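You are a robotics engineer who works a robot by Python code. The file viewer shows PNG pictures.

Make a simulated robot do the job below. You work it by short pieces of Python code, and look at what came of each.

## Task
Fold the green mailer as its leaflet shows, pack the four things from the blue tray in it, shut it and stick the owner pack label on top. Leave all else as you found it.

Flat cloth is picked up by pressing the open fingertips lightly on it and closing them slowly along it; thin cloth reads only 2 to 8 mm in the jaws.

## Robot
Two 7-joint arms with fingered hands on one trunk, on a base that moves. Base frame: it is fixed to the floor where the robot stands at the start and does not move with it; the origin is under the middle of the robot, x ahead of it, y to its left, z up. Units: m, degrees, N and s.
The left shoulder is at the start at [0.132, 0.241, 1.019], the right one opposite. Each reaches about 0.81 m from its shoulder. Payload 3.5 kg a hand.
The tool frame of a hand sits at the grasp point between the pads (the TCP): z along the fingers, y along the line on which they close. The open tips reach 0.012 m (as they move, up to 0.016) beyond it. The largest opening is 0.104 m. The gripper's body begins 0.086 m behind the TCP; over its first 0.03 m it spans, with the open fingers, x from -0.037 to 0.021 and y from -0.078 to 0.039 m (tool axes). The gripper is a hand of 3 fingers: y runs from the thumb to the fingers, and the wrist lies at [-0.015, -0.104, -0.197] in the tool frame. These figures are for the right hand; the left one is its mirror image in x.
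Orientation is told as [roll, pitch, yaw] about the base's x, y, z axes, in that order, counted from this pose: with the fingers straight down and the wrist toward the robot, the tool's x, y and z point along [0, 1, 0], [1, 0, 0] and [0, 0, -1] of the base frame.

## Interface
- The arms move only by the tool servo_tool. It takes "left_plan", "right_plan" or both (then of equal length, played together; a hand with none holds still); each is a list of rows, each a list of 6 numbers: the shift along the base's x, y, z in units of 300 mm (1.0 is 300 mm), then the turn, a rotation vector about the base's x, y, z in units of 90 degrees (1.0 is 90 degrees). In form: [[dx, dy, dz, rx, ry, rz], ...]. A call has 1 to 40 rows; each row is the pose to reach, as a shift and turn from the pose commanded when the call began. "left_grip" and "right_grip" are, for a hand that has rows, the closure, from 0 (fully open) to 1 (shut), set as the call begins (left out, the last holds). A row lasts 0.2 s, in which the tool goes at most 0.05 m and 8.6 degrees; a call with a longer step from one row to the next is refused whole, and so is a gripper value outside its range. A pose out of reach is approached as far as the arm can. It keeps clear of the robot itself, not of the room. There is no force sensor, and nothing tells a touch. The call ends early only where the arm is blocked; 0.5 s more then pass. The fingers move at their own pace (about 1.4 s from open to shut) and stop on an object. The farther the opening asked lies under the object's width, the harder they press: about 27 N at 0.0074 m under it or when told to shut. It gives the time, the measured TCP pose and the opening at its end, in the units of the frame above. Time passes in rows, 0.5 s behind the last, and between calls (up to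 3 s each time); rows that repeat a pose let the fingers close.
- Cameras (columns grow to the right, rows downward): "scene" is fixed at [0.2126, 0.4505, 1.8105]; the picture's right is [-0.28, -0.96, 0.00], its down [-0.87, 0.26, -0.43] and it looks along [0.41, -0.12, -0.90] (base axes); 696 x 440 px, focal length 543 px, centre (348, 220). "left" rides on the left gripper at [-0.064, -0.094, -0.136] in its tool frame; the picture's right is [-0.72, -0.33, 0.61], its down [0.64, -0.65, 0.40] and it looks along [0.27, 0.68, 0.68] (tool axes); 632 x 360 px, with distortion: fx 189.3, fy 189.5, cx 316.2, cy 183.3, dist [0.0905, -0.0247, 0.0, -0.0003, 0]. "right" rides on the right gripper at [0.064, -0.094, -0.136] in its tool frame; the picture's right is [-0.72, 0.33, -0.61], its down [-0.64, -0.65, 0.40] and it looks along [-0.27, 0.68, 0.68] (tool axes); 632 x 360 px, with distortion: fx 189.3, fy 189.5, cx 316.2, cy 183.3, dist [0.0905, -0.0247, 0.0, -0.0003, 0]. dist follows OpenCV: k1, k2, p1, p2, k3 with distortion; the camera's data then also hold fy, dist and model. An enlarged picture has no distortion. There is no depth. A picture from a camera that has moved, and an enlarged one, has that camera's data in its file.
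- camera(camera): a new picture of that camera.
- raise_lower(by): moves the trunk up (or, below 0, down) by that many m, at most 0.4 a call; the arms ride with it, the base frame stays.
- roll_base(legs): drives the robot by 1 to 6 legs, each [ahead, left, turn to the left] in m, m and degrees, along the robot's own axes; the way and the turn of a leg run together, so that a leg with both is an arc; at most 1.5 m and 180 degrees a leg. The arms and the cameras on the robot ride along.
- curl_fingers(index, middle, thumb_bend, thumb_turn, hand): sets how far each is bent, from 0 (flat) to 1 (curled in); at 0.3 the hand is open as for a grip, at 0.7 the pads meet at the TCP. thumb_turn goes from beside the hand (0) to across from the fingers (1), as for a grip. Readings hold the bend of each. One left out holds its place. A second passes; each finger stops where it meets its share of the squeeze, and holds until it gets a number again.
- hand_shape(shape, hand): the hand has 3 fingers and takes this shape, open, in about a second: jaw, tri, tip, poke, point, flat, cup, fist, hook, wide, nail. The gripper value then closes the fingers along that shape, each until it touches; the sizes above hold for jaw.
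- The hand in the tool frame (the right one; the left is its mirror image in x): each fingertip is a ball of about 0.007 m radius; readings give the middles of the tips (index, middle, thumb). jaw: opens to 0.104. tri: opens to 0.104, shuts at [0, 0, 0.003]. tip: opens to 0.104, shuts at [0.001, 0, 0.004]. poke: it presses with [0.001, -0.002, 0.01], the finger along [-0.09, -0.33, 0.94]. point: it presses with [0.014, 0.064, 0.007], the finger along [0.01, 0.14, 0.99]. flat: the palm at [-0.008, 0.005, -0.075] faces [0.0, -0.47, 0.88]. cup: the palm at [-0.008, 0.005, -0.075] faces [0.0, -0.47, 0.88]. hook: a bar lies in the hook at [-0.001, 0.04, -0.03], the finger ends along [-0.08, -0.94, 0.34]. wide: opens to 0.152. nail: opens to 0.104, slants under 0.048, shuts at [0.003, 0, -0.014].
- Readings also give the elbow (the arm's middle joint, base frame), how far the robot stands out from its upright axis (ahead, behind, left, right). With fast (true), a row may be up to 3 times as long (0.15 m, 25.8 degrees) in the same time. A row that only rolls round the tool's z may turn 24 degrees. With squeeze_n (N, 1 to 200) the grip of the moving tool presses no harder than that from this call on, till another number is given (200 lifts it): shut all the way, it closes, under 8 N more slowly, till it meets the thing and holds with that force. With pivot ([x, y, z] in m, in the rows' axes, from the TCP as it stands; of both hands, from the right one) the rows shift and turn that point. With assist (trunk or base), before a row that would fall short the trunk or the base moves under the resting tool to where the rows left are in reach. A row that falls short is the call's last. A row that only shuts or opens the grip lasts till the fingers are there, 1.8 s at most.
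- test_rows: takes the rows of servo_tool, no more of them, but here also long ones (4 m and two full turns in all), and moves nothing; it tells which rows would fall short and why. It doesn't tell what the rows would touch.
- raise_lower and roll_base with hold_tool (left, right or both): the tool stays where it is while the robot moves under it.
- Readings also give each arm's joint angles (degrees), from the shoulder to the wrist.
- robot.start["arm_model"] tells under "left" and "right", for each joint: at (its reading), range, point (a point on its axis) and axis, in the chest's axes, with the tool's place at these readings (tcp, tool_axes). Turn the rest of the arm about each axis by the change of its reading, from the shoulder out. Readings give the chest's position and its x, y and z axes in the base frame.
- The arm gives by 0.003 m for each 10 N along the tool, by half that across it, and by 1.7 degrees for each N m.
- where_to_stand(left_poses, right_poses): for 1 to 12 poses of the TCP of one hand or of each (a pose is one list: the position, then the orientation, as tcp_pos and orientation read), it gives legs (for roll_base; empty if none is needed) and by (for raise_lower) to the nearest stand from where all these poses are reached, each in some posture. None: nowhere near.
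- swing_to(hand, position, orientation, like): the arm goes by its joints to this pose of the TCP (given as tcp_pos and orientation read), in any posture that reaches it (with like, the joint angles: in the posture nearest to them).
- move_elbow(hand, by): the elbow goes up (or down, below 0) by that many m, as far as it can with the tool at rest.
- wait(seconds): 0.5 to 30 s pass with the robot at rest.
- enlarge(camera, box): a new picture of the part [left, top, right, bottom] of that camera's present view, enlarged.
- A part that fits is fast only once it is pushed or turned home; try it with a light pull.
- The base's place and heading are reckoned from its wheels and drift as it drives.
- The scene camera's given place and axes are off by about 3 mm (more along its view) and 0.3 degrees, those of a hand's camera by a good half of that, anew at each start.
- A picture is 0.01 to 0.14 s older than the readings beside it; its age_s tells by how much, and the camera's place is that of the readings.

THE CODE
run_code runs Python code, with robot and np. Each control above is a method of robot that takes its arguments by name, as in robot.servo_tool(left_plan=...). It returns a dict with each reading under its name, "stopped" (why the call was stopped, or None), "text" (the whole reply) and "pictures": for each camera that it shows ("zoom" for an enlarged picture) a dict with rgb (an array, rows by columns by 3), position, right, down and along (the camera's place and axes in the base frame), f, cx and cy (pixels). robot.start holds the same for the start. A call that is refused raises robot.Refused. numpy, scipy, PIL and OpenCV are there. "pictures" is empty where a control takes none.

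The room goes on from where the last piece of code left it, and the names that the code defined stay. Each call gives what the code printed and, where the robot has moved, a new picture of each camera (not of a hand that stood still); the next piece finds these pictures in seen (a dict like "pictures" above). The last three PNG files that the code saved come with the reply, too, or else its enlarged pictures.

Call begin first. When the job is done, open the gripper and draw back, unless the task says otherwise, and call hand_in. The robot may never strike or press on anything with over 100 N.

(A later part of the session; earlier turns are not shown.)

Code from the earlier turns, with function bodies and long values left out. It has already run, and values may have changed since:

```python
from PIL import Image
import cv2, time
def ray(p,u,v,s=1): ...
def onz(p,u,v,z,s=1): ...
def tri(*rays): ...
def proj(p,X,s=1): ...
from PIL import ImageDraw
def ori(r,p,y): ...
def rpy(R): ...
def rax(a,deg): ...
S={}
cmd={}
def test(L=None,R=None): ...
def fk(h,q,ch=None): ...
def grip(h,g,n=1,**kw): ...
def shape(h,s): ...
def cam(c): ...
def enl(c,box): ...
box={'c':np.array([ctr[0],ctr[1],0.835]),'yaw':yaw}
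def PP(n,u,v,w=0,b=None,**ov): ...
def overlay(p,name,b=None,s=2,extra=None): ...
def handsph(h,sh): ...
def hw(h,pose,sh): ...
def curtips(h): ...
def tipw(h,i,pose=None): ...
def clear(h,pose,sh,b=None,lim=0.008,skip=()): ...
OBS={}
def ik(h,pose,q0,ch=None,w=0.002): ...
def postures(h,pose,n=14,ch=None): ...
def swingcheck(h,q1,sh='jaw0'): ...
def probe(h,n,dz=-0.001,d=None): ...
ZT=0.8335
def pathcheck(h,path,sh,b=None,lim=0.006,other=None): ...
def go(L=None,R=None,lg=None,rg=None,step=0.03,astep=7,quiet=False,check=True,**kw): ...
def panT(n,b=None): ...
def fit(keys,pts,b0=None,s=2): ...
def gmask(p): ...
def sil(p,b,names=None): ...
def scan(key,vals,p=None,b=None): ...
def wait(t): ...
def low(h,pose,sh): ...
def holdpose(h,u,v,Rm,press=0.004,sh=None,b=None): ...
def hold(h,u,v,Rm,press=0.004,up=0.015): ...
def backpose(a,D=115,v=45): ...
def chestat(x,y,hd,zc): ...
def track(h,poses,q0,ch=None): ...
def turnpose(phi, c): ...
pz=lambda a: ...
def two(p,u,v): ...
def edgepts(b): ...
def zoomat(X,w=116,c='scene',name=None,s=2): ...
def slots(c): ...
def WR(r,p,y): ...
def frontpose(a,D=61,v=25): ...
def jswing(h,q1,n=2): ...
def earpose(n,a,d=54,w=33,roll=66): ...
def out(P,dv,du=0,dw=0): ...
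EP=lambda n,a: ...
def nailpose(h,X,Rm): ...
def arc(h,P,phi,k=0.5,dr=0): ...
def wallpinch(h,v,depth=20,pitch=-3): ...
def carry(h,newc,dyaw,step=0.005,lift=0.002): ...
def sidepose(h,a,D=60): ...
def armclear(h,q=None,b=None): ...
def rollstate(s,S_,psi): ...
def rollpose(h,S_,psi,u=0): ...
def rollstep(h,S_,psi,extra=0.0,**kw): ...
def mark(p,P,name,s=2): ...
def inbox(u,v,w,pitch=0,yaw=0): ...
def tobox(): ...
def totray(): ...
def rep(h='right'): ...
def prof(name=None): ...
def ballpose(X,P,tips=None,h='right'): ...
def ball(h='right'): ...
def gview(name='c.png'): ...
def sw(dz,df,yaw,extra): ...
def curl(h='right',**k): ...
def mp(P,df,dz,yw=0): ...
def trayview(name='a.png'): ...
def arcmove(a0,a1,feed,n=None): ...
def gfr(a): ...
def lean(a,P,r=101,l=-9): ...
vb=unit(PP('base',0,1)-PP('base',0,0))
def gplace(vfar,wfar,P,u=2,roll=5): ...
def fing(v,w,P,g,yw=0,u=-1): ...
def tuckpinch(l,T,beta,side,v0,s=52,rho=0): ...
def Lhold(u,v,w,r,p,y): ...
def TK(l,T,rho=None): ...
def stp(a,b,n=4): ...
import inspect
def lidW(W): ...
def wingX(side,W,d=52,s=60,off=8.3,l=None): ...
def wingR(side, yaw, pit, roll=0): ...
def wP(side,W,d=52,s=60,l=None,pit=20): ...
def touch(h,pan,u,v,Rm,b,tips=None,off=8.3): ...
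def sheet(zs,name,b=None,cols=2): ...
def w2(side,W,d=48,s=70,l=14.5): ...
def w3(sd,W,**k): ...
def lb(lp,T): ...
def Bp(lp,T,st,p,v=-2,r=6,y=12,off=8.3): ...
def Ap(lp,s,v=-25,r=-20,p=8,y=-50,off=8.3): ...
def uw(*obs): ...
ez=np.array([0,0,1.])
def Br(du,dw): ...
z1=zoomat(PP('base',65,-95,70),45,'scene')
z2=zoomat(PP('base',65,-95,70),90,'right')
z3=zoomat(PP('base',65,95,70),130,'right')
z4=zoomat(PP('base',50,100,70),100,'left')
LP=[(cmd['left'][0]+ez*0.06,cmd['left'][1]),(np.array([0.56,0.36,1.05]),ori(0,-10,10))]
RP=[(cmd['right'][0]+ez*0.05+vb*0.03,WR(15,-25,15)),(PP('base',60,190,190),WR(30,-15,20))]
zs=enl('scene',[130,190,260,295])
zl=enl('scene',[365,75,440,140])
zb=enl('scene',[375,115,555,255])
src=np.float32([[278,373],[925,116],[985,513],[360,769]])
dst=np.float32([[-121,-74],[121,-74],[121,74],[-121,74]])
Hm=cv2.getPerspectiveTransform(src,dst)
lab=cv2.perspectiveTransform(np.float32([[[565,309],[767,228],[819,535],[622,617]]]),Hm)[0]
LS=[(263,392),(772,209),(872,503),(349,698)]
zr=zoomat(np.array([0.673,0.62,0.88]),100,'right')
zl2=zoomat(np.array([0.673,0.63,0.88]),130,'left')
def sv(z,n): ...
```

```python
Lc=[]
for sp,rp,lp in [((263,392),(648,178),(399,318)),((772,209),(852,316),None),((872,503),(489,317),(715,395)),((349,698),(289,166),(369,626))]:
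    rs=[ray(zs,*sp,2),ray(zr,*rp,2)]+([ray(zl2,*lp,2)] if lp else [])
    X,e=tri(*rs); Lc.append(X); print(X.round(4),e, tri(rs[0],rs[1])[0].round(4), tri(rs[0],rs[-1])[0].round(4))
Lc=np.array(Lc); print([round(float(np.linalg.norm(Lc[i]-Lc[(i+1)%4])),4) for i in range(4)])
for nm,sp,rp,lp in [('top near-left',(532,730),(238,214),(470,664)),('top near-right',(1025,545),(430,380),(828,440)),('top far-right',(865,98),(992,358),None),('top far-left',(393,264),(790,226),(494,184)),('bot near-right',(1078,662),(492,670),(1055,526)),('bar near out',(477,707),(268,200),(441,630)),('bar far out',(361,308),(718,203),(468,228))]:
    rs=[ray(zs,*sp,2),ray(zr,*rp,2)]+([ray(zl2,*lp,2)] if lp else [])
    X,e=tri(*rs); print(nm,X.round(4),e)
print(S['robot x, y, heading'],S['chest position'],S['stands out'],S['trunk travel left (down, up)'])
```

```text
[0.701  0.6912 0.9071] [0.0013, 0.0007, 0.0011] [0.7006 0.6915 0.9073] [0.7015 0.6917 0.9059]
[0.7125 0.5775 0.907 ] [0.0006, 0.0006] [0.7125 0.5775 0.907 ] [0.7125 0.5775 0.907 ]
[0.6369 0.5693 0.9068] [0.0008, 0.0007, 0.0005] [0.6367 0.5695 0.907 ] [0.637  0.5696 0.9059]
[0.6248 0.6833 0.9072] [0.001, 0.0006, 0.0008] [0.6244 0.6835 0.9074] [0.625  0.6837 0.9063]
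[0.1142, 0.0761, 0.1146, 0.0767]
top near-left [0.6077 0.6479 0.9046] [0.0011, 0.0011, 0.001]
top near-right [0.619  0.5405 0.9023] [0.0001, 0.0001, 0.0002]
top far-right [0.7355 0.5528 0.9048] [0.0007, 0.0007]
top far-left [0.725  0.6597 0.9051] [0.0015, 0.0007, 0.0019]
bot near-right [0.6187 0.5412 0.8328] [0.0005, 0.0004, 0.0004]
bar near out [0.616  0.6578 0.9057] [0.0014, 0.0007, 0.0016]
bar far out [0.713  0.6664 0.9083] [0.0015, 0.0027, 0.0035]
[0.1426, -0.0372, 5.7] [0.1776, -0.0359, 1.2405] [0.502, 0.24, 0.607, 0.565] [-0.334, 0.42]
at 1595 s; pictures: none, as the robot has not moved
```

```python
el=(Lc[0]+Lc[3]-Lc[1]-Lc[2]); el[2]=0; el/=np.linalg.norm(el); ew=np.array([el[1],-el[0],0])
LC=Lc.mean(0); LC[2]=0.9068; print(el,ew,LC)
def thumbup(z,pit=0,roll=0):
    z=np.array(z,float); z/=np.linalg.norm(z); y=-ez; x=np.cross(y,z); Rm=np.c_[x,y,z]
    Rm=rax(np.cross(ez,z),pit)@Rm
    return rax(Rm[:,2],roll)@Rm
Rp=thumbup(rax(ez,10)@ew); PX=LC+el*(0.0573-0.0105)-ew*(0.038-0.016)
PK=(PX-Rp@np.array([0,-0.0008,0.0043]),Rp); print(PK[0],rpy(Rp))
print('pick'); print(postures('left',PK))
print('place left hand pointing right'); print(postures('left',(PP('base',-47,-2,102),thumbup(rax(ez,10)@vb,25))))
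print('place left hand pointing left'); print(postures('left',(PP('base',47,42,100),thumbup(rax(ez,10)@-vb,25))))
print('place right hand pointing left'); print(postures('right',(PP('base',-20,46,100),thumbup(rax(ez,-10)@-vb,25))))
```

```text
[-0.1031  0.9947  0.    ] [0.9947 0.1031 0.    ] [0.6688 0.6303 0.9068]
solution.py:74: UserWarning: Gimbal lock detected. Setting third angle to zero since it is not possible to uniquely determine all angles.
[0.638  0.6734 0.906 ] [164.0848  90.       0.    ]
pick
   55 [ 30.  65. -37.  57. -84.  17. -24.] elbow [0.2266 0.4774 1.1162]
   55 [ 44.  69. -64.  57. -61.  10. -33.] elbow [0.2369 0.4862 1.1442]
   55 [  22.   57.  -14.   57. -100.   27.  -24.] elbow [0.2236 0.461  1.0838]
   55 [ 51.  70. -75.  57. -47.   8. -43.] elbow [0.2416 0.4879 1.1529]
   55 [ 34.  67. -46.  57. -78.  14. -25.] elbow [0.2296 0.4813 1.1267]
   55 [  21.   52.   -3.   57. -107.   32.  -27.] elbow [0.2267 0.4486 1.0658]
[(55, array([ 30.,  65., -37.,  57., -84.,  17., -24.]), array([0.2266, 0.4774, 1.1162])), (55, array([ 44.,  69., -64.,  57., -61.,  10., -33.]), array([0.2369, 0.4862, 1.1442])), (55, array([  22.,   57.,  -14.,   57., -100.,   27.,  -24.]), array([0.2236, 0.461 , 1.0838])), (55, array([ 51.,  70., -75.,  57., -47.,   8., -43.]), array([0.2416, 0.4879, 1.1529])), (55, array([ 34.,  67., -46.,  57., -78.,  14., -25.]), array([0.2296, 0.4813, 1.1267])), (55, array([  21.,   52.,   -3.,   57., -107.,   32.,  -27.]), array([0.2267, 0.4486, 1.0658])), (55, array([ 43.,  69., -62.,  57., -63.,  10., -32.]), array([0.2359, 0.4858, 1.1422])), (55, array([ 47.,  70., -69.,  57., -55.,   9., -37.]), array([0.239 , 0.4871, 1.1483])), (48, array([ 66.,  70., -99.,  57.,   8.,   6., -88.]), array([0.2541, 0.4895, 1.1709])), (42, array([ 46.,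  19.,  67.,  57.,  17., -63., 113.]), array([0.3474, 0.3464, 1.0344])), (31, array([  28.,   33.,   32.,   57., -133.,   50.,  -43.]), array([0.2688, 0.3937, 1.0211]))]
place left hand pointing right
   54 [ 83.  35. -93.  80. -81.  55. -40.] elbow [0.4147 0.3781 1.1769]
   51 [ 85.  34. -96.  80. -79.  53. -40.] elbow [0.4168 0.3778 1.1848]
   45 [ 66.  32. -66.  80. -98.  70. -40.] elbow [0.3984 0.3662 1.1146]
   41 [  62.   30.  -60.   80. -102.   74.  -40.] elbow [0.3949 0.3596 1.1006]
   40 [  61.   30.  -58.   80. -103.   75.  -41.] elbow [0.3939 0.3574 1.0967]
   34 [  56.   26.  -48.   80. -110.   81.  -43.] elbow [0.3884 0.342  1.0744]
[(54, array([ 83.,  35., -93.,  80., -81.,  55., -40.]), array([0.4147, 0.3781, 1.1769])), (51, array([ 85.,  34., -96.,  80., -79.,  53., -40.]), array([0.4168, 0.3778, 1.1848])), (45, array([ 66.,  32., -66.,  80., -98.,  70., -40.]), array([0.3984, 0.3662, 1.1146])), (41, array([  62.,   30.,  -60.,   80., -102.,   74.,  -40.]), array([0.3949, 0.3596, 1.1006])), (40, array([  61.,   30.,  -58.,   80., -103.,   75.,  -41.]), array([0.3939, 0.3574, 1.0967])), (34, array([  56.,   26.,  -48.,   80., -110.,   81.,  -43.]), array([0.3884, 0.342 , 1.0744])), (31, array([  54.,   24.,  -43.,   80., -113.,   84.,  -44.]), array([0.3861, 0.3334, 1.0647])), (24, array([ 49.,  18., -32.,  80.,  58., -91., 132.]), array([0.3809, 0.3063, 1.042 ])), (12, array([ 107.,   25., -135.,   80.,  140.,  -33.,  123.]), array([0.4416, 0.3422, 1.273 ])), (11, array([  43.,    4.,  -11.,   80.,   37., -104.,  121.]), array([0.376 , 0.2399, 1.0158])), (0, array([  46.,  -23.,   25.,   80.,   -5., -112.,   92.]), array([0.3867, 0.1194, 1.0411])), (0, array([  46.,  -23.,   25.,   80.,   -5., -112.,   92.]), array([0.3867, 0.1194, 1.0411]))]
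place left hand pointing left
   2 [  78.  -21.  -84.   32. -122.  107.  152.] elbow [0.4456 0.0987 1.1587]
   2 [  76.  -21.  -76.   32.   48. -109.  -30.] elbow [0.4425 0.0968 1.1511]
   2 [  75.  -21.  -74.   32.   47. -110.  -30.] elbow [0.442  0.0964 1.1499]
   1 [  72.  -22.  -63.   32.   33. -112.  -33.] elbow [0.4369 0.0921 1.1406]
   0 [  71.  -23.  -60.   32.   29. -113.  -34.] elbow [0.4351 0.0903 1.138 ]
   0 [  71.  -23.  -60.   32.   29. -113.  -34.] elbow [0.4351 0.0902 1.1379]
[(2, array([  78.,  -21.,  -84.,   32., -122.,  107.,  152.]), array([0.4456, 0.0987, 1.1587])), (2, array([  76.,  -21.,  -76.,   32.,   48., -109.,  -30.]), array([0.4425, 0.0968, 1.1511])), (2, array([  75.,  -21.,  -74.,   32.,   47., -110.,  -30.]), array([0.442 , 0.0964, 1.1499])), (1, array([  72.,  -22.,  -63.,   32.,   33., -112.,  -33.]), array([0.4369, 0.0921, 1.1406])), (0, array([  71.,  -23.,  -60.,   32.,   29., -113.,  -34.]), array([0.4351, 0.0903, 1.138 ])), (0, array([  71.,  -23.,  -60.,   32.,   29., -113.,  -34.]), array([0.4351, 0.0902, 1.1379])), (0, array([  71.,  -23.,  -60.,   32.,   29., -113.,  -34.]), array([0.4351, 0.0902, 1.1379]))]
place right hand pointing left
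   44 [  71.   21.  -77.   81. -102.   64.  -25.] elbow [ 0.4964 -0.3265  1.1232]
   44 [ 84.  21. -96.  81. -89.  52. -24.] elbow [ 0.5123 -0.3281  1.1741]
   44 [  87.   21. -101.   81.  -85.   48.  -24.] elbow [ 0.5156 -0.3255  1.189 ]
   42 [  66.   19.  -68.   81. -108.   70.  -27.] elbow [ 0.4866 -0.3201  1.0997]
   42 [  66.   19.  -69.   81. -107.   70.  -27.] elbow [ 0.4871 -0.3205  1.1009]
   36 [  57.   15.  -54.   81. -117.   79.  -31.] elbow [ 0.4688 -0.3024  1.0662]
[(44, array([  71.,   21.,  -77.,   81., -102.,   64.,  -25.]), array([ 0.4964, -0.3265,  1.1232])), (44, array([ 84.,  21., -96.,  81., -89.,  52., -24.]), array([ 0.5123, -0.3281,  1.1741])), (44, array([  87.,   21., -101.,   81.,  -85.,   48.,  -24.]), array([ 0.5156, -0.3255,  1.189 ])), (42, array([  66.,   19.,  -68.,   81., -108.,   70.,  -27.]), array([ 0.4866, -0.3201,  1.0997])), (42, array([  66.,   19.,  -69.,   81., -107.,   70.,  -27.]), array([ 0.4871, -0.3205,  1.1009])), (36, array([  57.,   15.,  -54.,   81., -117.,   79.,  -31.]), array([ 0.4688, -0.3024,  1.0662])), (27, array([  50.,    8.,  -40.,   81., -129.,   88.,  -37.]), array([ 0.447 , -0.2729,  1.0363])), (22, array([ 59.,  16., -58.,  81.,  65., -77., 150.]), array([ 0.4735, -0.3077,  1.074 ])), (12, array([ 107.,   10., -135.,   81.,  136.,  -27.,  139.]), array([ 0.5215, -0.2775,  1.279 ])), (10, array([  40.,  -13.,  -12.,   81.,   22., -103.,  124.]), array([ 0.4006, -0.1837,  1.0112])), (6, array([ 111.,    7., -141.,   81.,  -30.,   24.,  -50.]), array([ 0.519 , -0.2618,  1.2935])), (0, array([  39.,  -23.,    1.,   81.,    7., -106.,  113.]), array([ 0.384 , -0.139 ,  1.0209])), (0, array([  39.,  -23.,    1.,   81.,    7., -106.,  113.]), array([ 0.384 , -0.139 ,  1.0209]))]
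at 1595 s; pictures: none, as the robot has not moved
```

```python
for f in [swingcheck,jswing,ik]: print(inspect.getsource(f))
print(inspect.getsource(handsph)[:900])
grip('left',0.3); shape('left','tip'); print(S['left_fingertips']); grip('left',0.7,squeeze_n=7); print(S['left_fingertips'],S['left_grip_width'])
```

```text
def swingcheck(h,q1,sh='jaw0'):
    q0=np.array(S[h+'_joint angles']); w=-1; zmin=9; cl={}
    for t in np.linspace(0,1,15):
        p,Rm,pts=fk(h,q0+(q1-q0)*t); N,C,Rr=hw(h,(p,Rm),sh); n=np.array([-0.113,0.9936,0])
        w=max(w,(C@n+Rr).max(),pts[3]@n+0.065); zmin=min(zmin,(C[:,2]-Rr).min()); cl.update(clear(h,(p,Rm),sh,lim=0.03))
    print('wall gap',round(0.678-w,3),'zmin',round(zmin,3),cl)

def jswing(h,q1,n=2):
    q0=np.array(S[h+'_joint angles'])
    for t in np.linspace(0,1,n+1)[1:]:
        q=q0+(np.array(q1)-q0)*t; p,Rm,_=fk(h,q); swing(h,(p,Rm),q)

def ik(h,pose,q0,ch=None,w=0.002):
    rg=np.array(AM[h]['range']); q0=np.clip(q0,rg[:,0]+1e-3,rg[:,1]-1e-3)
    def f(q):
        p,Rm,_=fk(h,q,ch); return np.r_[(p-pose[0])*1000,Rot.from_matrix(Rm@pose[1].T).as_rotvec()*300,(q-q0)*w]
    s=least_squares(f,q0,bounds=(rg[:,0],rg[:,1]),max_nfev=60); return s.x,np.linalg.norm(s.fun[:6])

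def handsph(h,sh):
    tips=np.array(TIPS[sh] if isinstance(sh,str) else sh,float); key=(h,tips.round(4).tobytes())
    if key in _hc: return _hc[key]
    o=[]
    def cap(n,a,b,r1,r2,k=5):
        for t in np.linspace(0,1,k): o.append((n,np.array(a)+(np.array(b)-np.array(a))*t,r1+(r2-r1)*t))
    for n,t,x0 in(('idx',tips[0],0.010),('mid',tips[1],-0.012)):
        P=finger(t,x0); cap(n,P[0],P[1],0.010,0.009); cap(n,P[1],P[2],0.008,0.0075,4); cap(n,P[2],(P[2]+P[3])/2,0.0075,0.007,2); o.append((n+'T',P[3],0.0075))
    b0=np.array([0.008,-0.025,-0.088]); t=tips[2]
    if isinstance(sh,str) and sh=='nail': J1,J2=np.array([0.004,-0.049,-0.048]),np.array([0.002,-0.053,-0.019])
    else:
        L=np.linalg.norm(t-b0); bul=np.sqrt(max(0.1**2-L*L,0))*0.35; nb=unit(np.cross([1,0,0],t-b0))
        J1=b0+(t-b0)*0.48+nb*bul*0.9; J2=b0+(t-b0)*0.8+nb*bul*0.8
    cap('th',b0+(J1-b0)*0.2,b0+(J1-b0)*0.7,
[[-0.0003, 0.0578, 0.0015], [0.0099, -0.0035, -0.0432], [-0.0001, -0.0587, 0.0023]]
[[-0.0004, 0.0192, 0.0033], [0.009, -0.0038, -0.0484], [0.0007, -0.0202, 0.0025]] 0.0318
at 1599 s; pictures: scene, left
```

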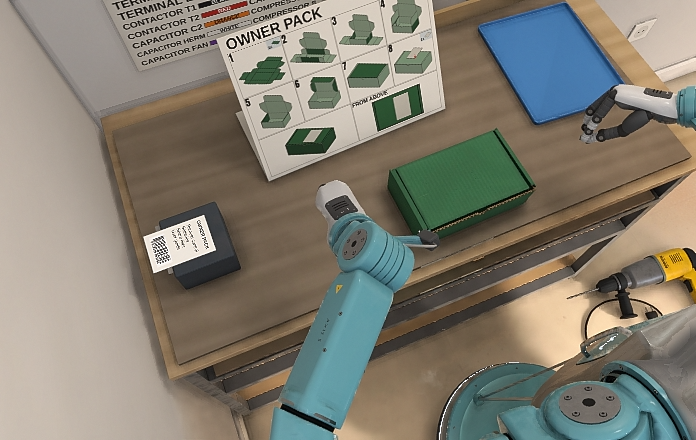

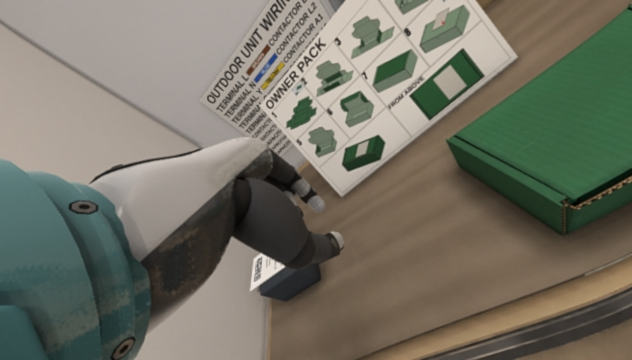

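```python
Pm=(np.array([0.58,0.48,1.02]),thumbup(rax(ez,10)@ew,20))
qm,e=ik('left',Pm,np.array([30,70,-40,115,-84,17,-24.])); print(qm.round(),e,fk('left',qm)[2][3])
shL=curtips('left')
swingcheck('left',qm,shL)
q0=np.array(S['left_joint angles'])
for t in np.linspace(0,1,9):
    p_,Rm,pts=fk('left',q0+(qm-q0)*t); print(p_.round(3),Rm[:,2].round(2),Rm[:,1].round(2),pts[3].round(3),pts[5].round(3))
n_=np.array([-0.113,0.9936,0])
N,C,Rr=hw('left',PK,shL); g=0.678-(C@n_+Rr); print({k:round(float(g[N==k].min()),3) for k in set(N)})
print({k:round(float((C[:,2]-Rr)[N==k].min()-ZT),3) for k in set(N)})
def dispd(C):
    a=(C-LC)@el; b=(C-LC)@ew; z=C[:,2]
    d1=np.sqrt(np.maximum(0,np.maximum(a-0.0245,-0.087-a))**2+np.maximum(0,np.abs(b)-0.060)**2+np.maximum(0,z-0.905)**2)
    d2=np.sqrt(np.maximum(0,np.maximum(a-0.033,0.024-a))**2+np.maximum(0,np.abs(b)-0.049)**2+np.maximum(0,np.abs(z-0.904)-0.0025)**2)
    return np.minimum(d1,d2)
OBS['disp']=dispd
for X in [(0.6077,0.6479,0.9),(0.619,0.5405,0.9),(0.725,0.6597,0.9),(0.616,0.6578,0.9),(0.713,0.6664,0.9)]: print(round((X-LC)@el,4),round((X-LC)@ew,4))
print(clear('left',PK,shL,lim=0.02),clear('left',PK,'tip1',lim=0.02))
```

```text
[  33.   88.  -37.  118. -120.   58.   48.] 0.0001837018229611849 [0.176  0.5079 1.2253]
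wall gap 0.128 zmin 0.984 {}
[0.563 0.358 1.05 ] [ 0.17  0.03 -0.98] [0.97 0.17 0.17] [0.194 0.507 1.215] [0.425 0.35  1.226]
[0.619 0.37  1.104] [ 0.51  0.16 -0.85] [ 0.86 -0.05  0.51] [0.191 0.507 1.215] [0.428 0.359 1.221]
[0.647 0.359 1.156] [ 0.75  0.22 -0.62] [ 0.65 -0.37  0.66] [0.188 0.507 1.217] [0.431 0.368 1.216]
[0.651 0.331 1.184] [ 0.9   0.19 -0.39] [ 0.4  -0.7   0.58] [0.186 0.507 1.218] [0.434 0.377 1.211]
[0.641 0.303 1.175] [ 0.97  0.1  -0.24] [ 0.17 -0.94  0.3 ] [0.184 0.507 1.219] [0.436 0.386 1.206]
[0.626 0.295 1.135] [ 0.98  0.01 -0.2 ] [-0.02 -0.99 -0.11] [0.182 0.508 1.22 ] [0.437 0.396 1.2  ]
[0.611 0.323 1.08 ] [ 0.97 -0.02 -0.25] [-0.15 -0.84 -0.53] [0.18  0.508 1.222] [0.439 0.405 1.195]
[0.597 0.388 1.034] [ 0.94  0.07 -0.32] [-0.25 -0.51 -0.83] [0.178 0.508 1.224] [0.44  0.415 1.19 ]
[0.58 0.48 1.02] [ 0.9   0.26 -0.34] [-0.33 -0.09 -0.94] [0.176 0.508 1.225] [0.44  0.424 1.186]
{np.str_('idxT'): 0.073, np.str_('idx'): 0.07, np.str_('midT'): 0.09, np.str_('cam'): 0.016, np.str_('th'): 0.07, np.str_('wrist'): 0.073, np.str_('palm'): 0.07, np.str_('flange'): 0.082, np.str_('mid'): 0.088, np.str_('thT'): 0.073}
{np.str_('idxT'): 0.046, np.str_('idx'): 0.024, np.str_('midT'): 0.069, np.str_('cam'): 0.137, np.str_('th'): 0.084, np.str_('wrist'): 0.116, np.str_('palm'): 0.037, np.str_('flange'): 0.099, np.str_('mid'): 0.031, np.str_('thT'): 0.085}
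0.0238 -0.059
-0.0842 -0.0588
0.0234 0.0589
0.0328 -0.0497
0.0313 0.0477
{('disp', 'idxT'): 13, ('disp', 'idx'): 14, ('disp', 'midT'): 6, ('disp', 'mid'): -4, ('disp', 'thT'): 15} {('disp', 'idxT'): 7, ('disp', 'idx'): 9, ('disp', 'midT'): 6, ('disp', 'th'): 10, ('disp', 'mid'): -4, ('disp', 'thT'): 7}
at 1599 s; pictures: none, as the robot has not moved
```

```python
print('bench edge',[round(float(onz(zs,x,y,0.831,2)@n_),4) for x,y in [(62,2),(288,878)]])
for yaw in (8,10,12):
  for dep,end in ((0.011,0.009),(0.010,0.008)):
    Rp=thumbup(rax(ez,yaw)@ew); PX=LC+el*(0.0573-end)-ew*(0.038-dep); PK=(PX-Rp@np.array([0,-0.0008,0.0043]),Rp)
    N,C,Rr=hw('left',PK,shL); print(yaw,dep,end,clear('left',PK,shL,lim=0.008),round(float((0.678-(C@n_+Rr)).min()),3))
qm,e=ik('left',Pm,np.array([45,80,-60,118,-70,30,-10.]),w=0.02); print(qm.round(),e)
swingcheck('left',qm,shL)
jswing('left',qm,n=3)
```

```text
bench edge [0.6432, 0.6476]
8 0.011 0.009 {('disp', 'mid'): -1} 0.009
8 0.01 0.008 {('disp', 'mid'): 0} 0.008
10 0.011 0.009 {('disp', 'mid'): -2} 0.014
10 0.01 0.008 {('disp', 'mid'): -1} 0.013
12 0.011 0.009 {('disp', 'mid'): -3} 0.02
12 0.01 0.008 {('disp', 'mid'): -2} 0.019
[  50.   89.  -55.  118. -120.   57.   48.] 0.017710777797427836
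wall gap 0.128 zmin 0.984 {}
left tcp [0.6515 0.3404 1.178 ] rpy [52.9, -39.0, -50.9] err [-0.6  0.4  0.5] 0.3 w 0.029 q [42.7, 84.8, -39.7, 127.1, -4.7, -23.3, 51.3] elb [0.1871, 0.5086, 1.2146]
left tcp [0.6219 0.299  1.1163] rpy [77.4, 15.3, -94.2] err [ 0.2 -0.3 -0.1] 0.3 w 0.029 q [52.9, 86.7, -54.3, 122.1, -63.8, 16.9, 51.1] elb [0.1845, 0.5083, 1.2247]
left tcp [0.5814 0.48   1.0227] rpy [0.3, 70.0, -163.9] err [ 1.  -0.3 -0.5] 0.2 w 0.029 q [51.9, 88.4, -55.8, 117.4, -119.4, 57.5, 47.7] elb [0.1769, 0.5073, 1.2309]
at 1604 s; pictures: scene, left
```

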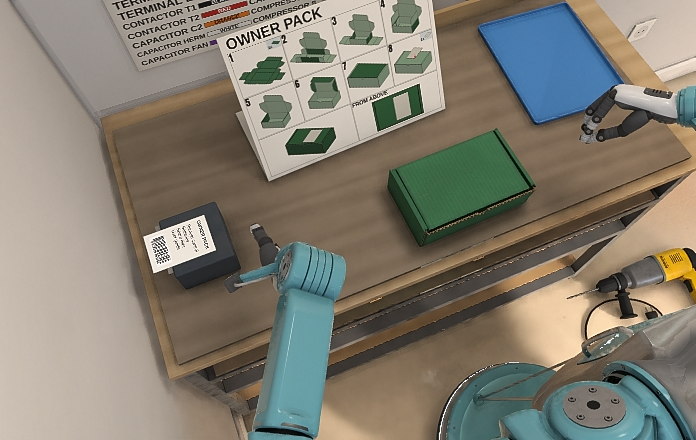

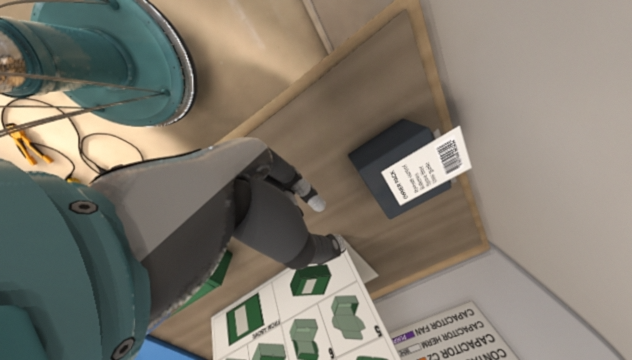

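```python
pl=cam('left')
z=enl('left',[280,0,380,60]); sv(z,'a.png')
Rp=thumbup(rax(ez,10)@ew); PX=LC+el*(0.0573-0.009)-ew*(0.038-0.011); PK=(PX-Rp@np.array([0,-0.0008,0.0043]),Rp)
pre=(PK[0]-ew*0.055-el*0.012,Rp)
LP=[(np.array([0.56,0.60,0.96]),thumbup(rax(ez,14)@ew,8)),pre]
pathcheck('left',LP,shL,lim=0.02)
print([round(float(onz(pl,x,y,0,1)@n_),4) for x,y in [(302,2),(329,54)]], [round(float(onz(pl,x,y,0.831,1)@n_),4) for x,y in [(420,2),(490,247)]])
print(test(L=LP+[PK]))
for t in track('left',LP+[PK],S['left_joint angles']): print(t,fk('left',t[0])[2][3]@n_,fk('left',t[0])[2][5]@n_)
```

```text
left clear: {('disp', 'idxT'): 18} 
[0.6607, 0.6636] [0.6432, 0.635]
every row is in reach
left fingertips at the last pose, as now bent (base frame): [[0.637, 0.676, 0.884], [0.59, 0.653, 0.91], [0.636, 0.675, 0.929]]
(array([  44.,   93.,  -70.,  100., -140.,   22.,   61.]), 0.0, 24) 0.48695678142611887 0.47744527563456524
(array([  24.,   80.,  -53.,   74., -114.,    1.,   24.]), 0.0, 50) 0.477063807914512 0.5408951780324117
(array([ 29.,  66., -38.,  57., -82.,  16., -25.]), 0.0, 55) 0.451888341518565 0.5547388696145227
at 1604 s; pictures: scene, a.png
```

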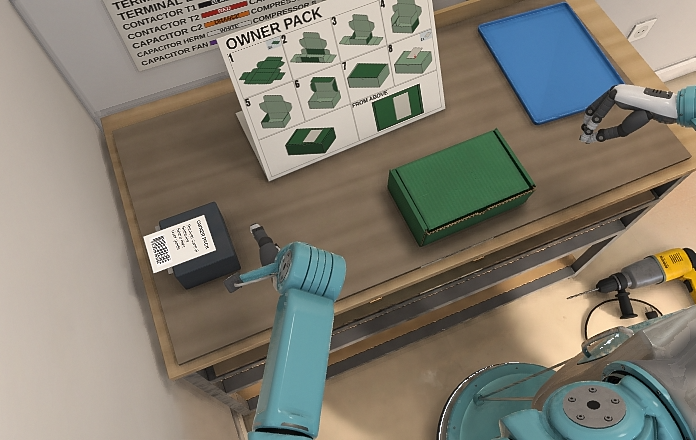

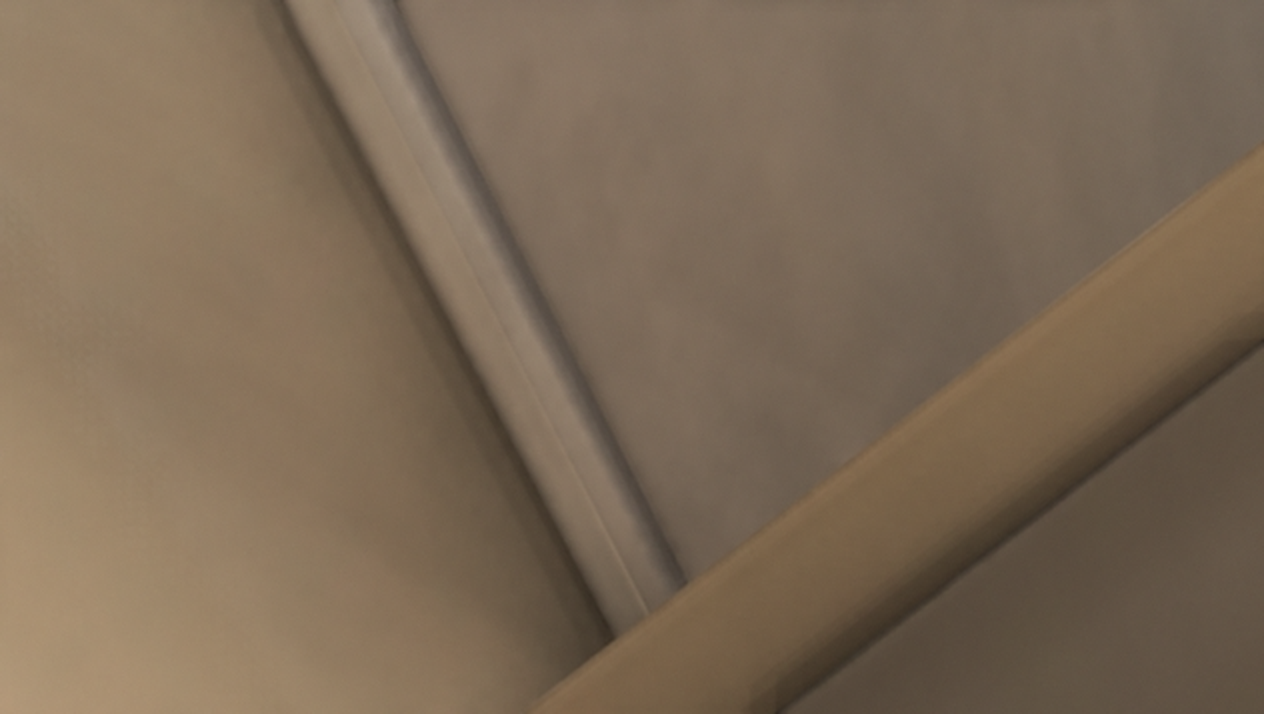

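```python
go(L=LP,step=0.02)
zs2=enl('scene',[120,215,220,315]); 
def marks(z,X,name=None):
    im=Image.fromarray(np.asarray(z['rgb']).astype(np.uint8)); im=im.resize((im.width*2,im.height*2),Image.LANCZOS); d=ImageDraw.Draw(im)
    for u,v in proj(z,np.array(X),2): d.ellipse([u-4,v-4,u+4,v+4],outline=(255,0,0))
    if name: im.save(name)
    return im
XS=list(Lc)+[PX]+[tipw('left',i) for i in range(3)]
marks(zs2,XS,'a.png')
zl3=zoomat(PX-ew*0.01,170,'left'); marks(zl3,XS,'b.png')
zr3=zoomat(PX-ew*0.03,100,'right'); marks(zr3,XS,'c.png')
```

```text
left tcp [0.5804 0.6566 0.9064] rpy [-107.1, 89.9, 88.9] err [ 1.  -0.2  0.4] 0.1 w 0.029 q [28.7, 79.9, -59.0, 73.8, -164.4, 0.9, 75.2] elb [0.1879, 0.5018, 1.1734]
at 1607 s; pictures: scene, left, a.png, b.png, c.png
```

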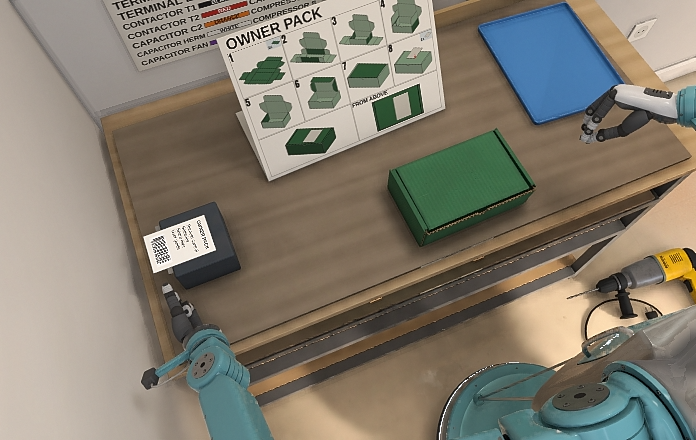

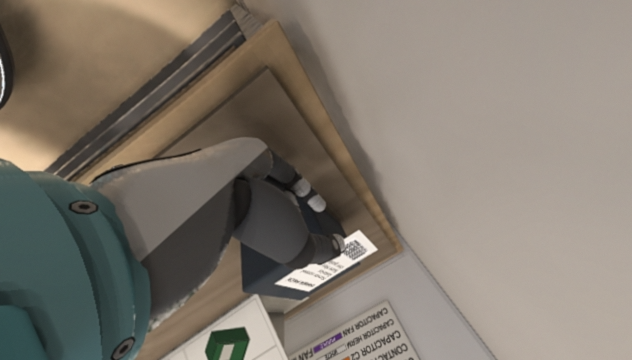

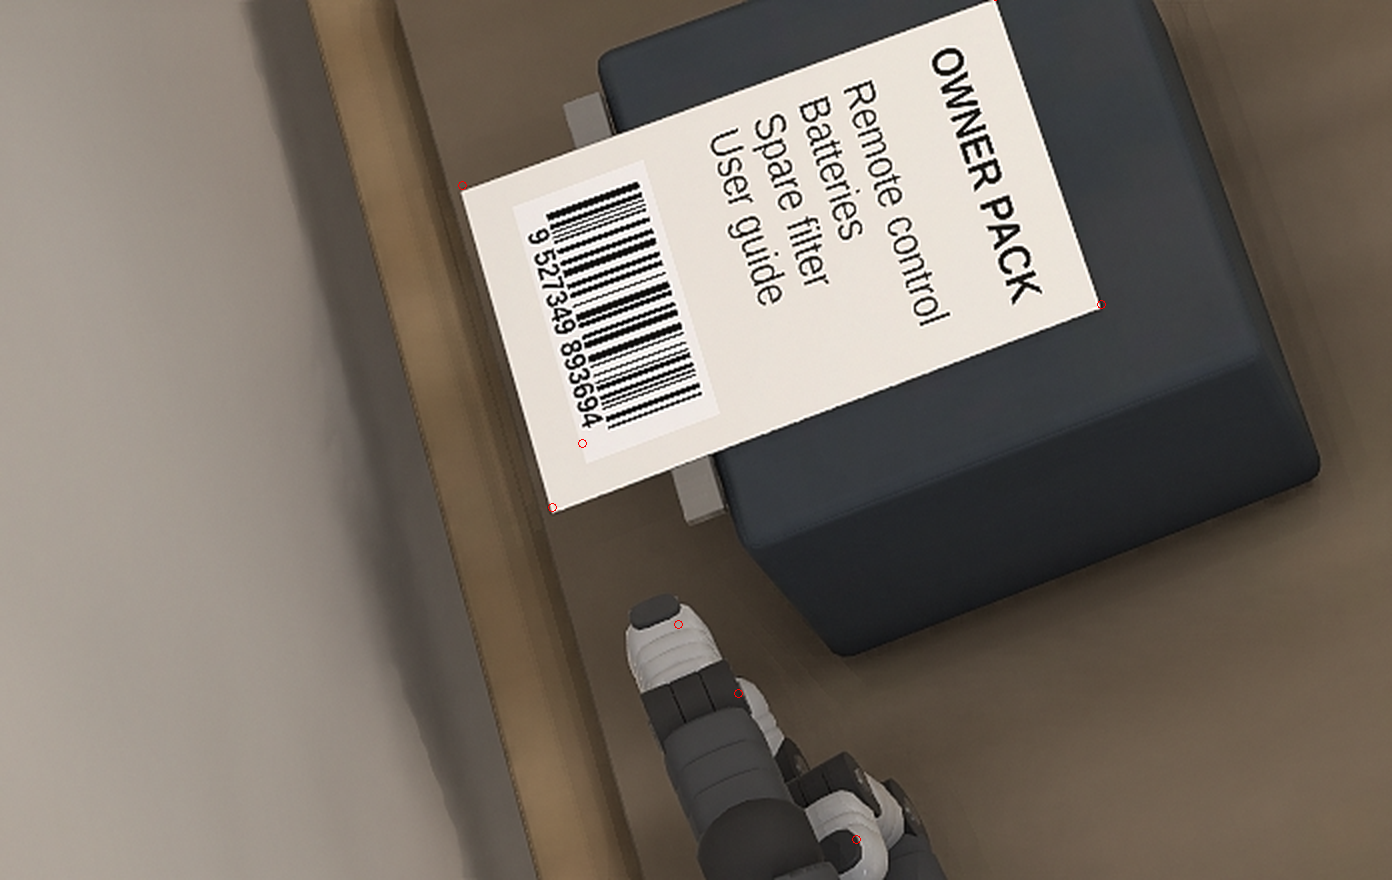

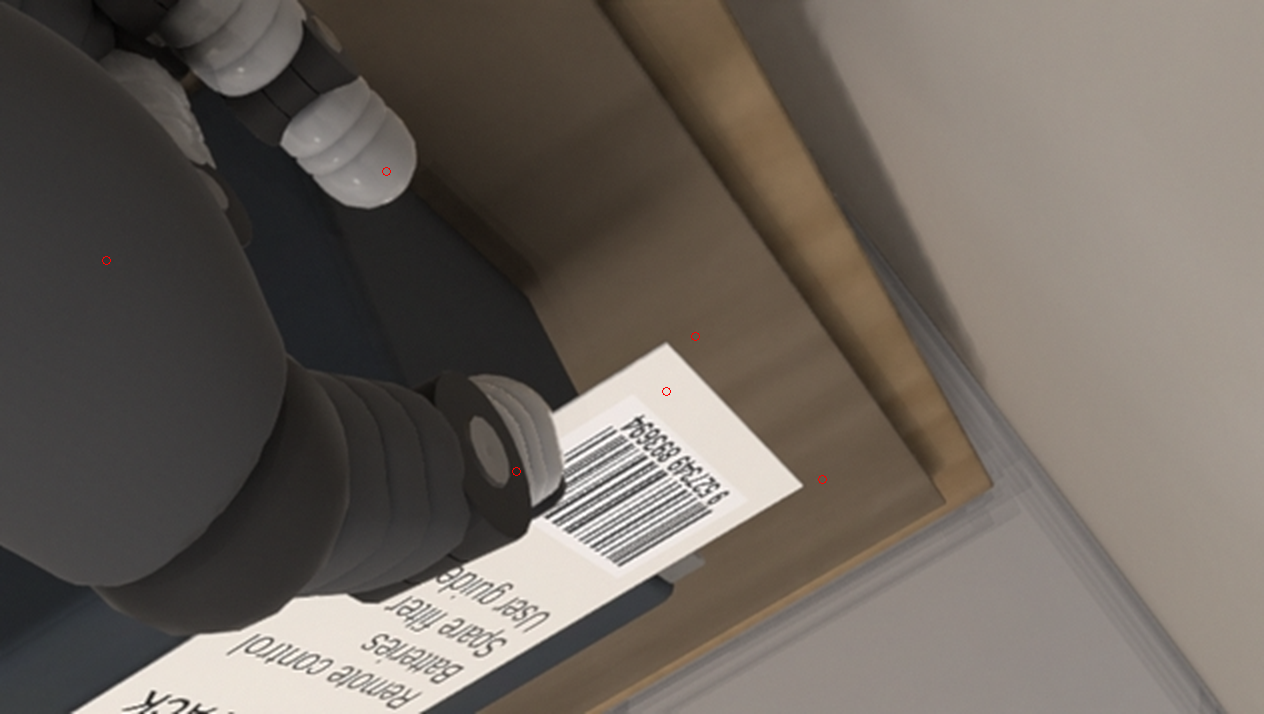

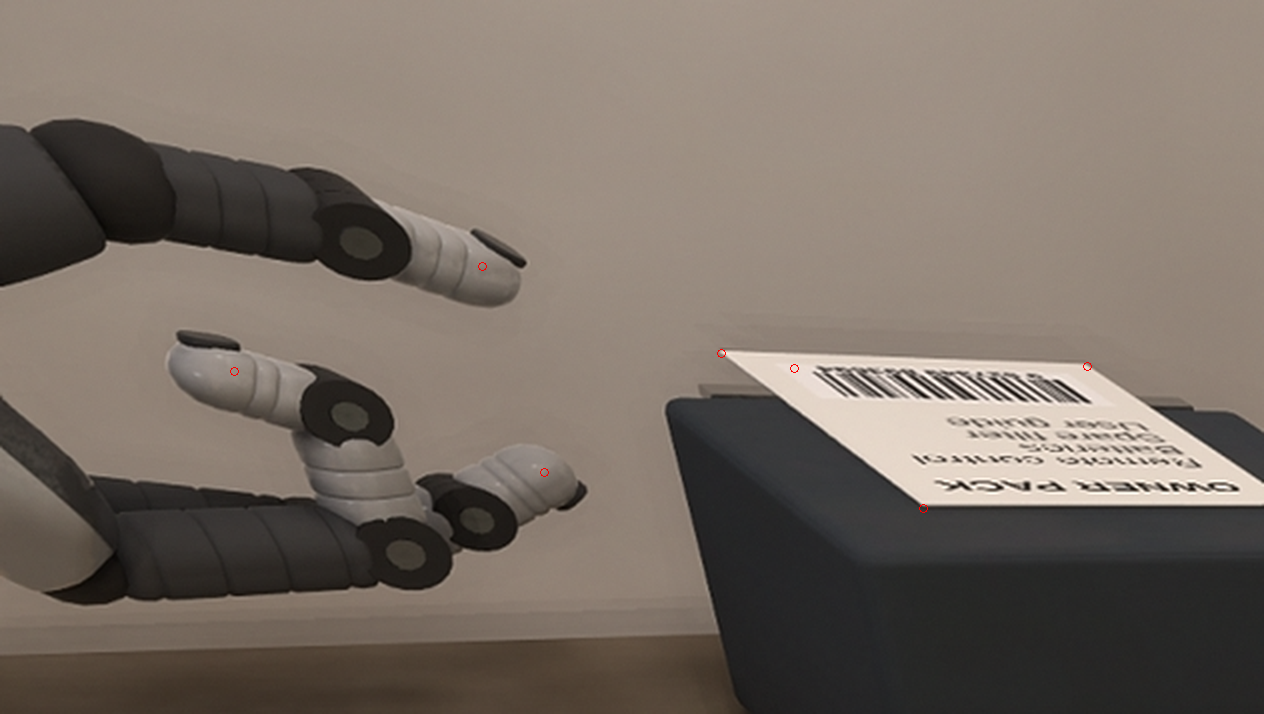

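```python
for x,y,k in [(667,343,3),(803,486,0)]:
    d=onz(zl3,x,y,0.9068,2)-Lc[k]; print('left cam corner offset el,ew',(d@el*1000).round(1),(d@ew*1000).round(1))
Rp=thumbup(rax(ez,9)@ew,0,6); print(Rp[:,1]@el)
if Rp[:,1]@el<0: Rp=thumbup(rax(ez,9)@ew,0,-6)
corr=-el*0.0028-ew*0.001
PX=LC+el*(0.0573-0.0095)-ew*(0.038-0.011); PK=(PX-Rp@np.array([0,-0.0008,0.0043])+corr,Rp)
print(clear('left',(PK[0]-corr,Rp),shL,lim=0.01))
go(L=(PK[0]-ew*0.022,Rp),step=0.006,astep=2)
def look3():
    global zs2,zl3,zr3
    XS=list(Lc)+[PX]+[tipw('left',i) for i in range(3)]
    zs2=enl('scene',[125,220,205,300]); marks(zs2,XS,'a.png')
    zl3=zoomat(PX,150,'left'); marks(zl3,XS,'b.png')
    zr3=zoomat(PX-ew*0.0,100,'right'); marks(zr3,XS,'c.png')
look3()
```

```text
left cam corner offset el,ew -3.8 -2.1
left cam corner offset el,ew -3.4 -1.5
0.10324154442978846
{('disp', 'mid'): 1}
left tcp [0.6094 0.6691 0.9073] rpy [-89.8, 83.7, 105.1] err [-0.9  0.2  1.3] 0.3 w 0.029 q [51.5, 75.5, -82.3, 66.0, -162.6, 1.6, 71.2] elb [0.2206, 0.4968, 1.1741]
at 1609 s; pictures: scene, left, a.png, b.png, c.png
```

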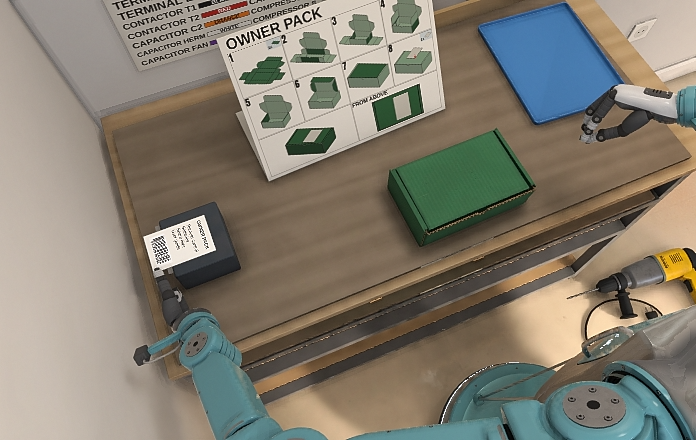

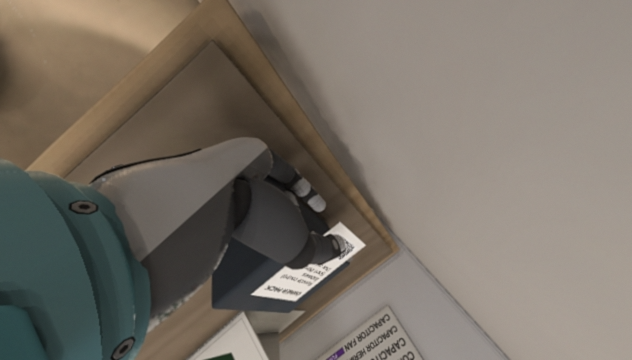

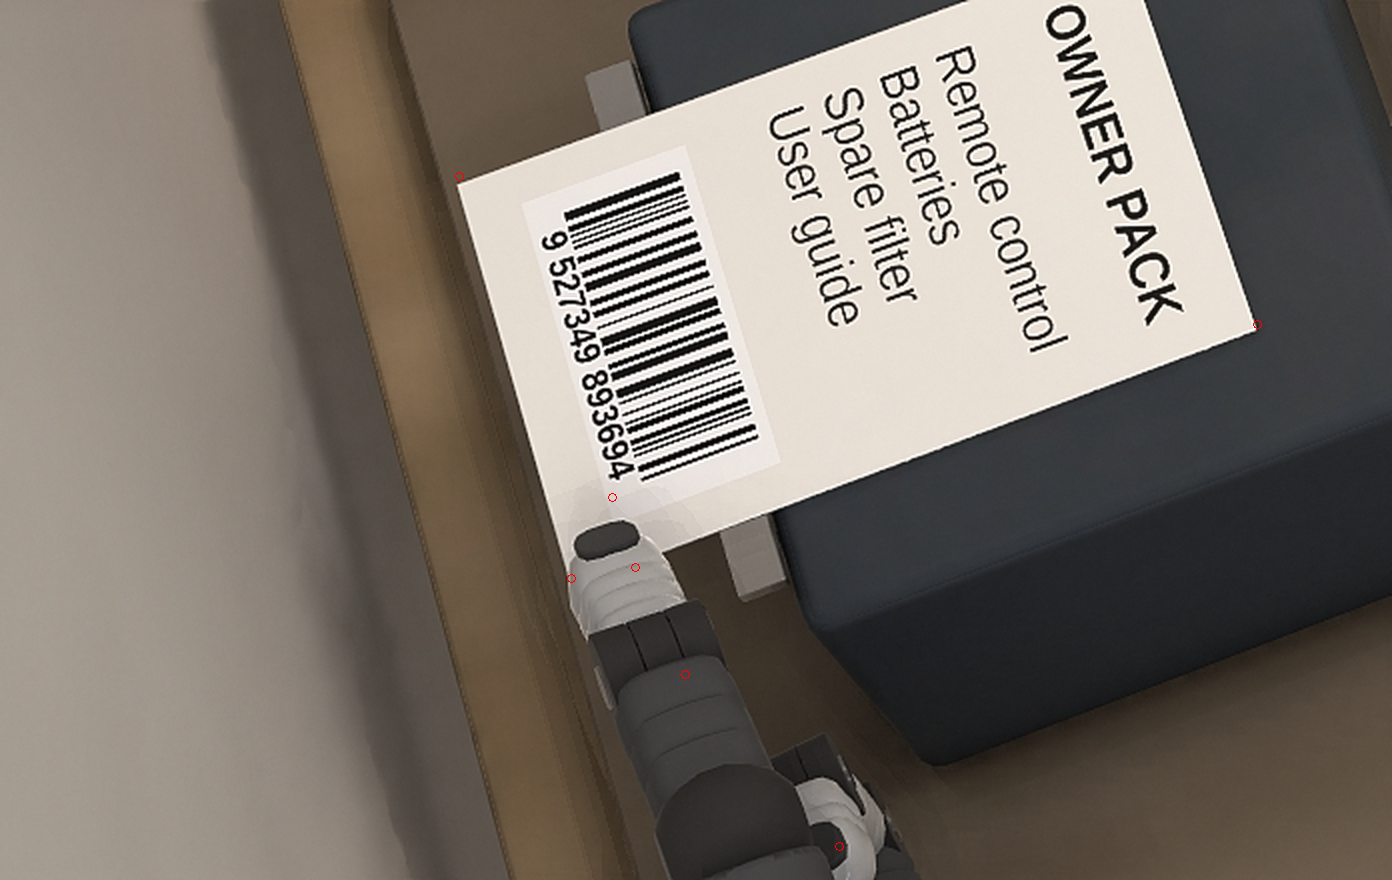

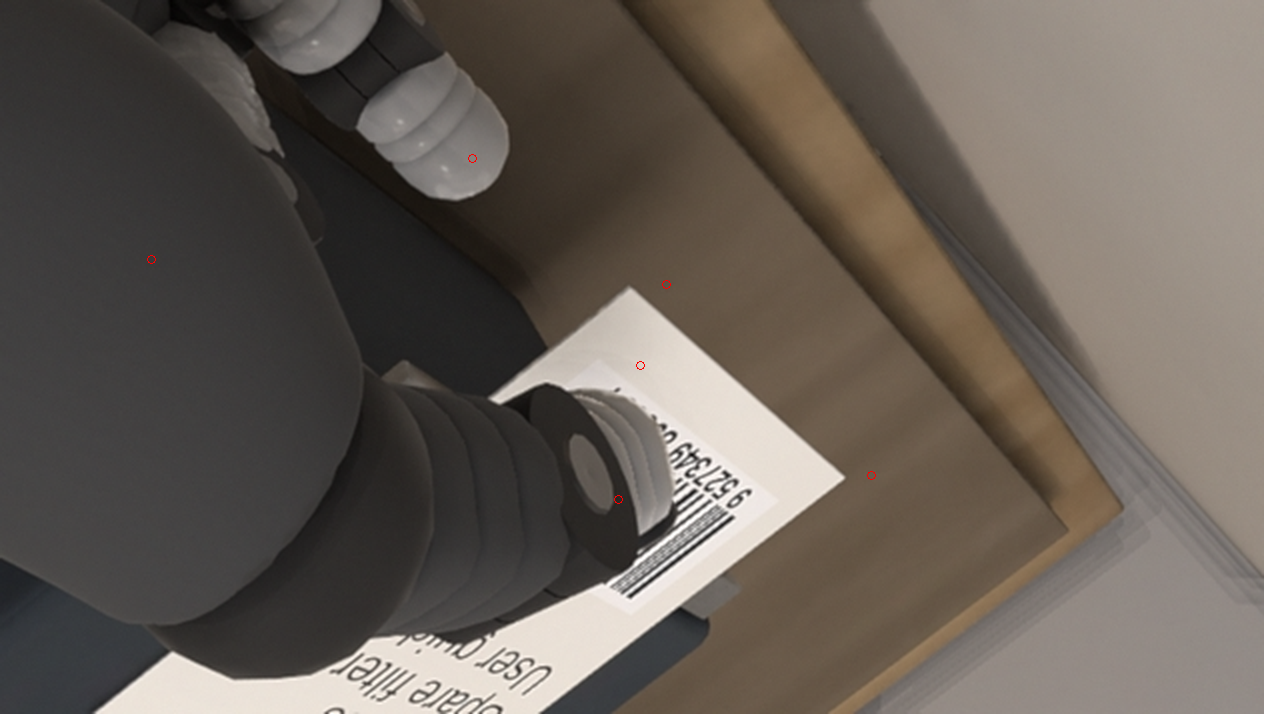

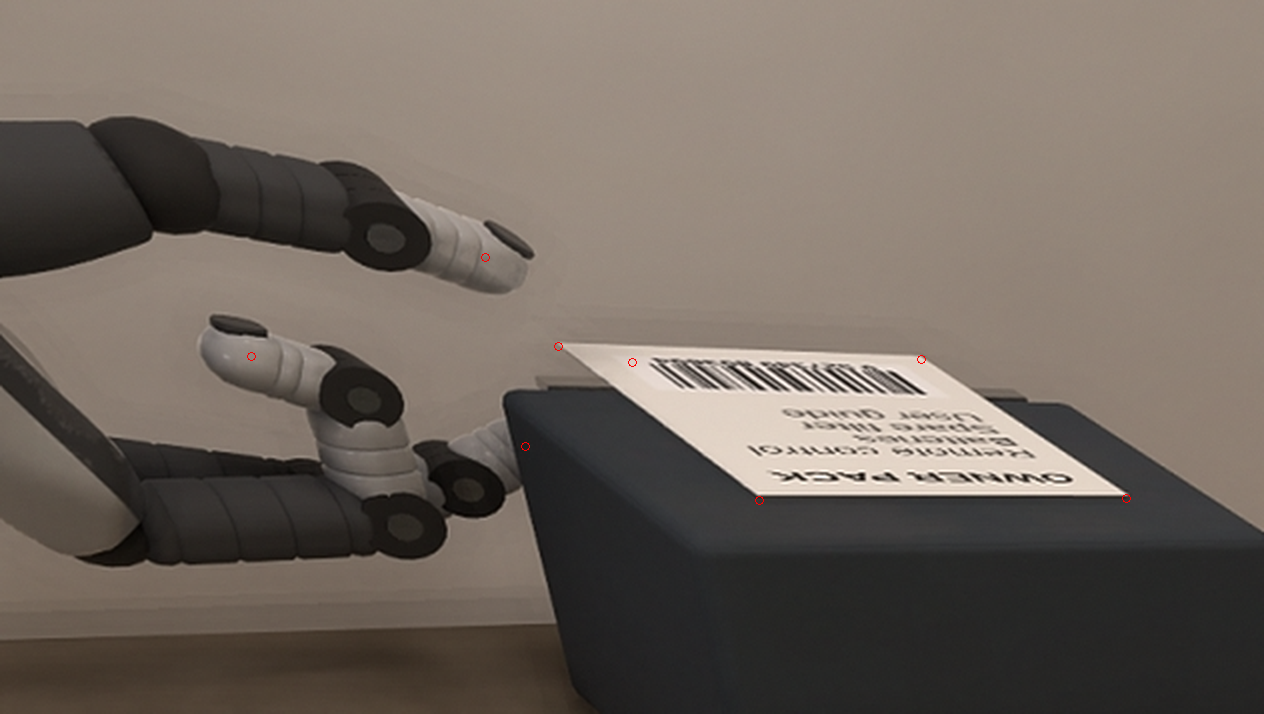

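```python
go(L=(PK[0]-ez*0.0007,Rp),step=0.005)
grip('left',0.88,squeeze_n=7)
print(S['left_fingertips'],[ (tipw('left',i)-PX).round(4) for i in (0,2)])
look3()
```

```text
left tcp [0.6322 0.6718 0.9058] rpy [-89.8, 83.7, 105.1] err [0.1 0.6 0.5] 0.3 w 0.029 q [62.0, 71.4, -94.4, 60.1, -159.2, -0.3, 71.3] elb [0.2461, 0.4923, 1.1687]
[[-0.0013, 0.0125, 0.0023], [0.0087, -0.0047, -0.0469], [0.0003, -0.0136, 0.0027]] [array([-0.0036, -0.0001, -0.0132]), array([-0.002 , -0.0043,  0.0126])]
at 1611 s; pictures: scene, left, a.png, b.png, c.png
```

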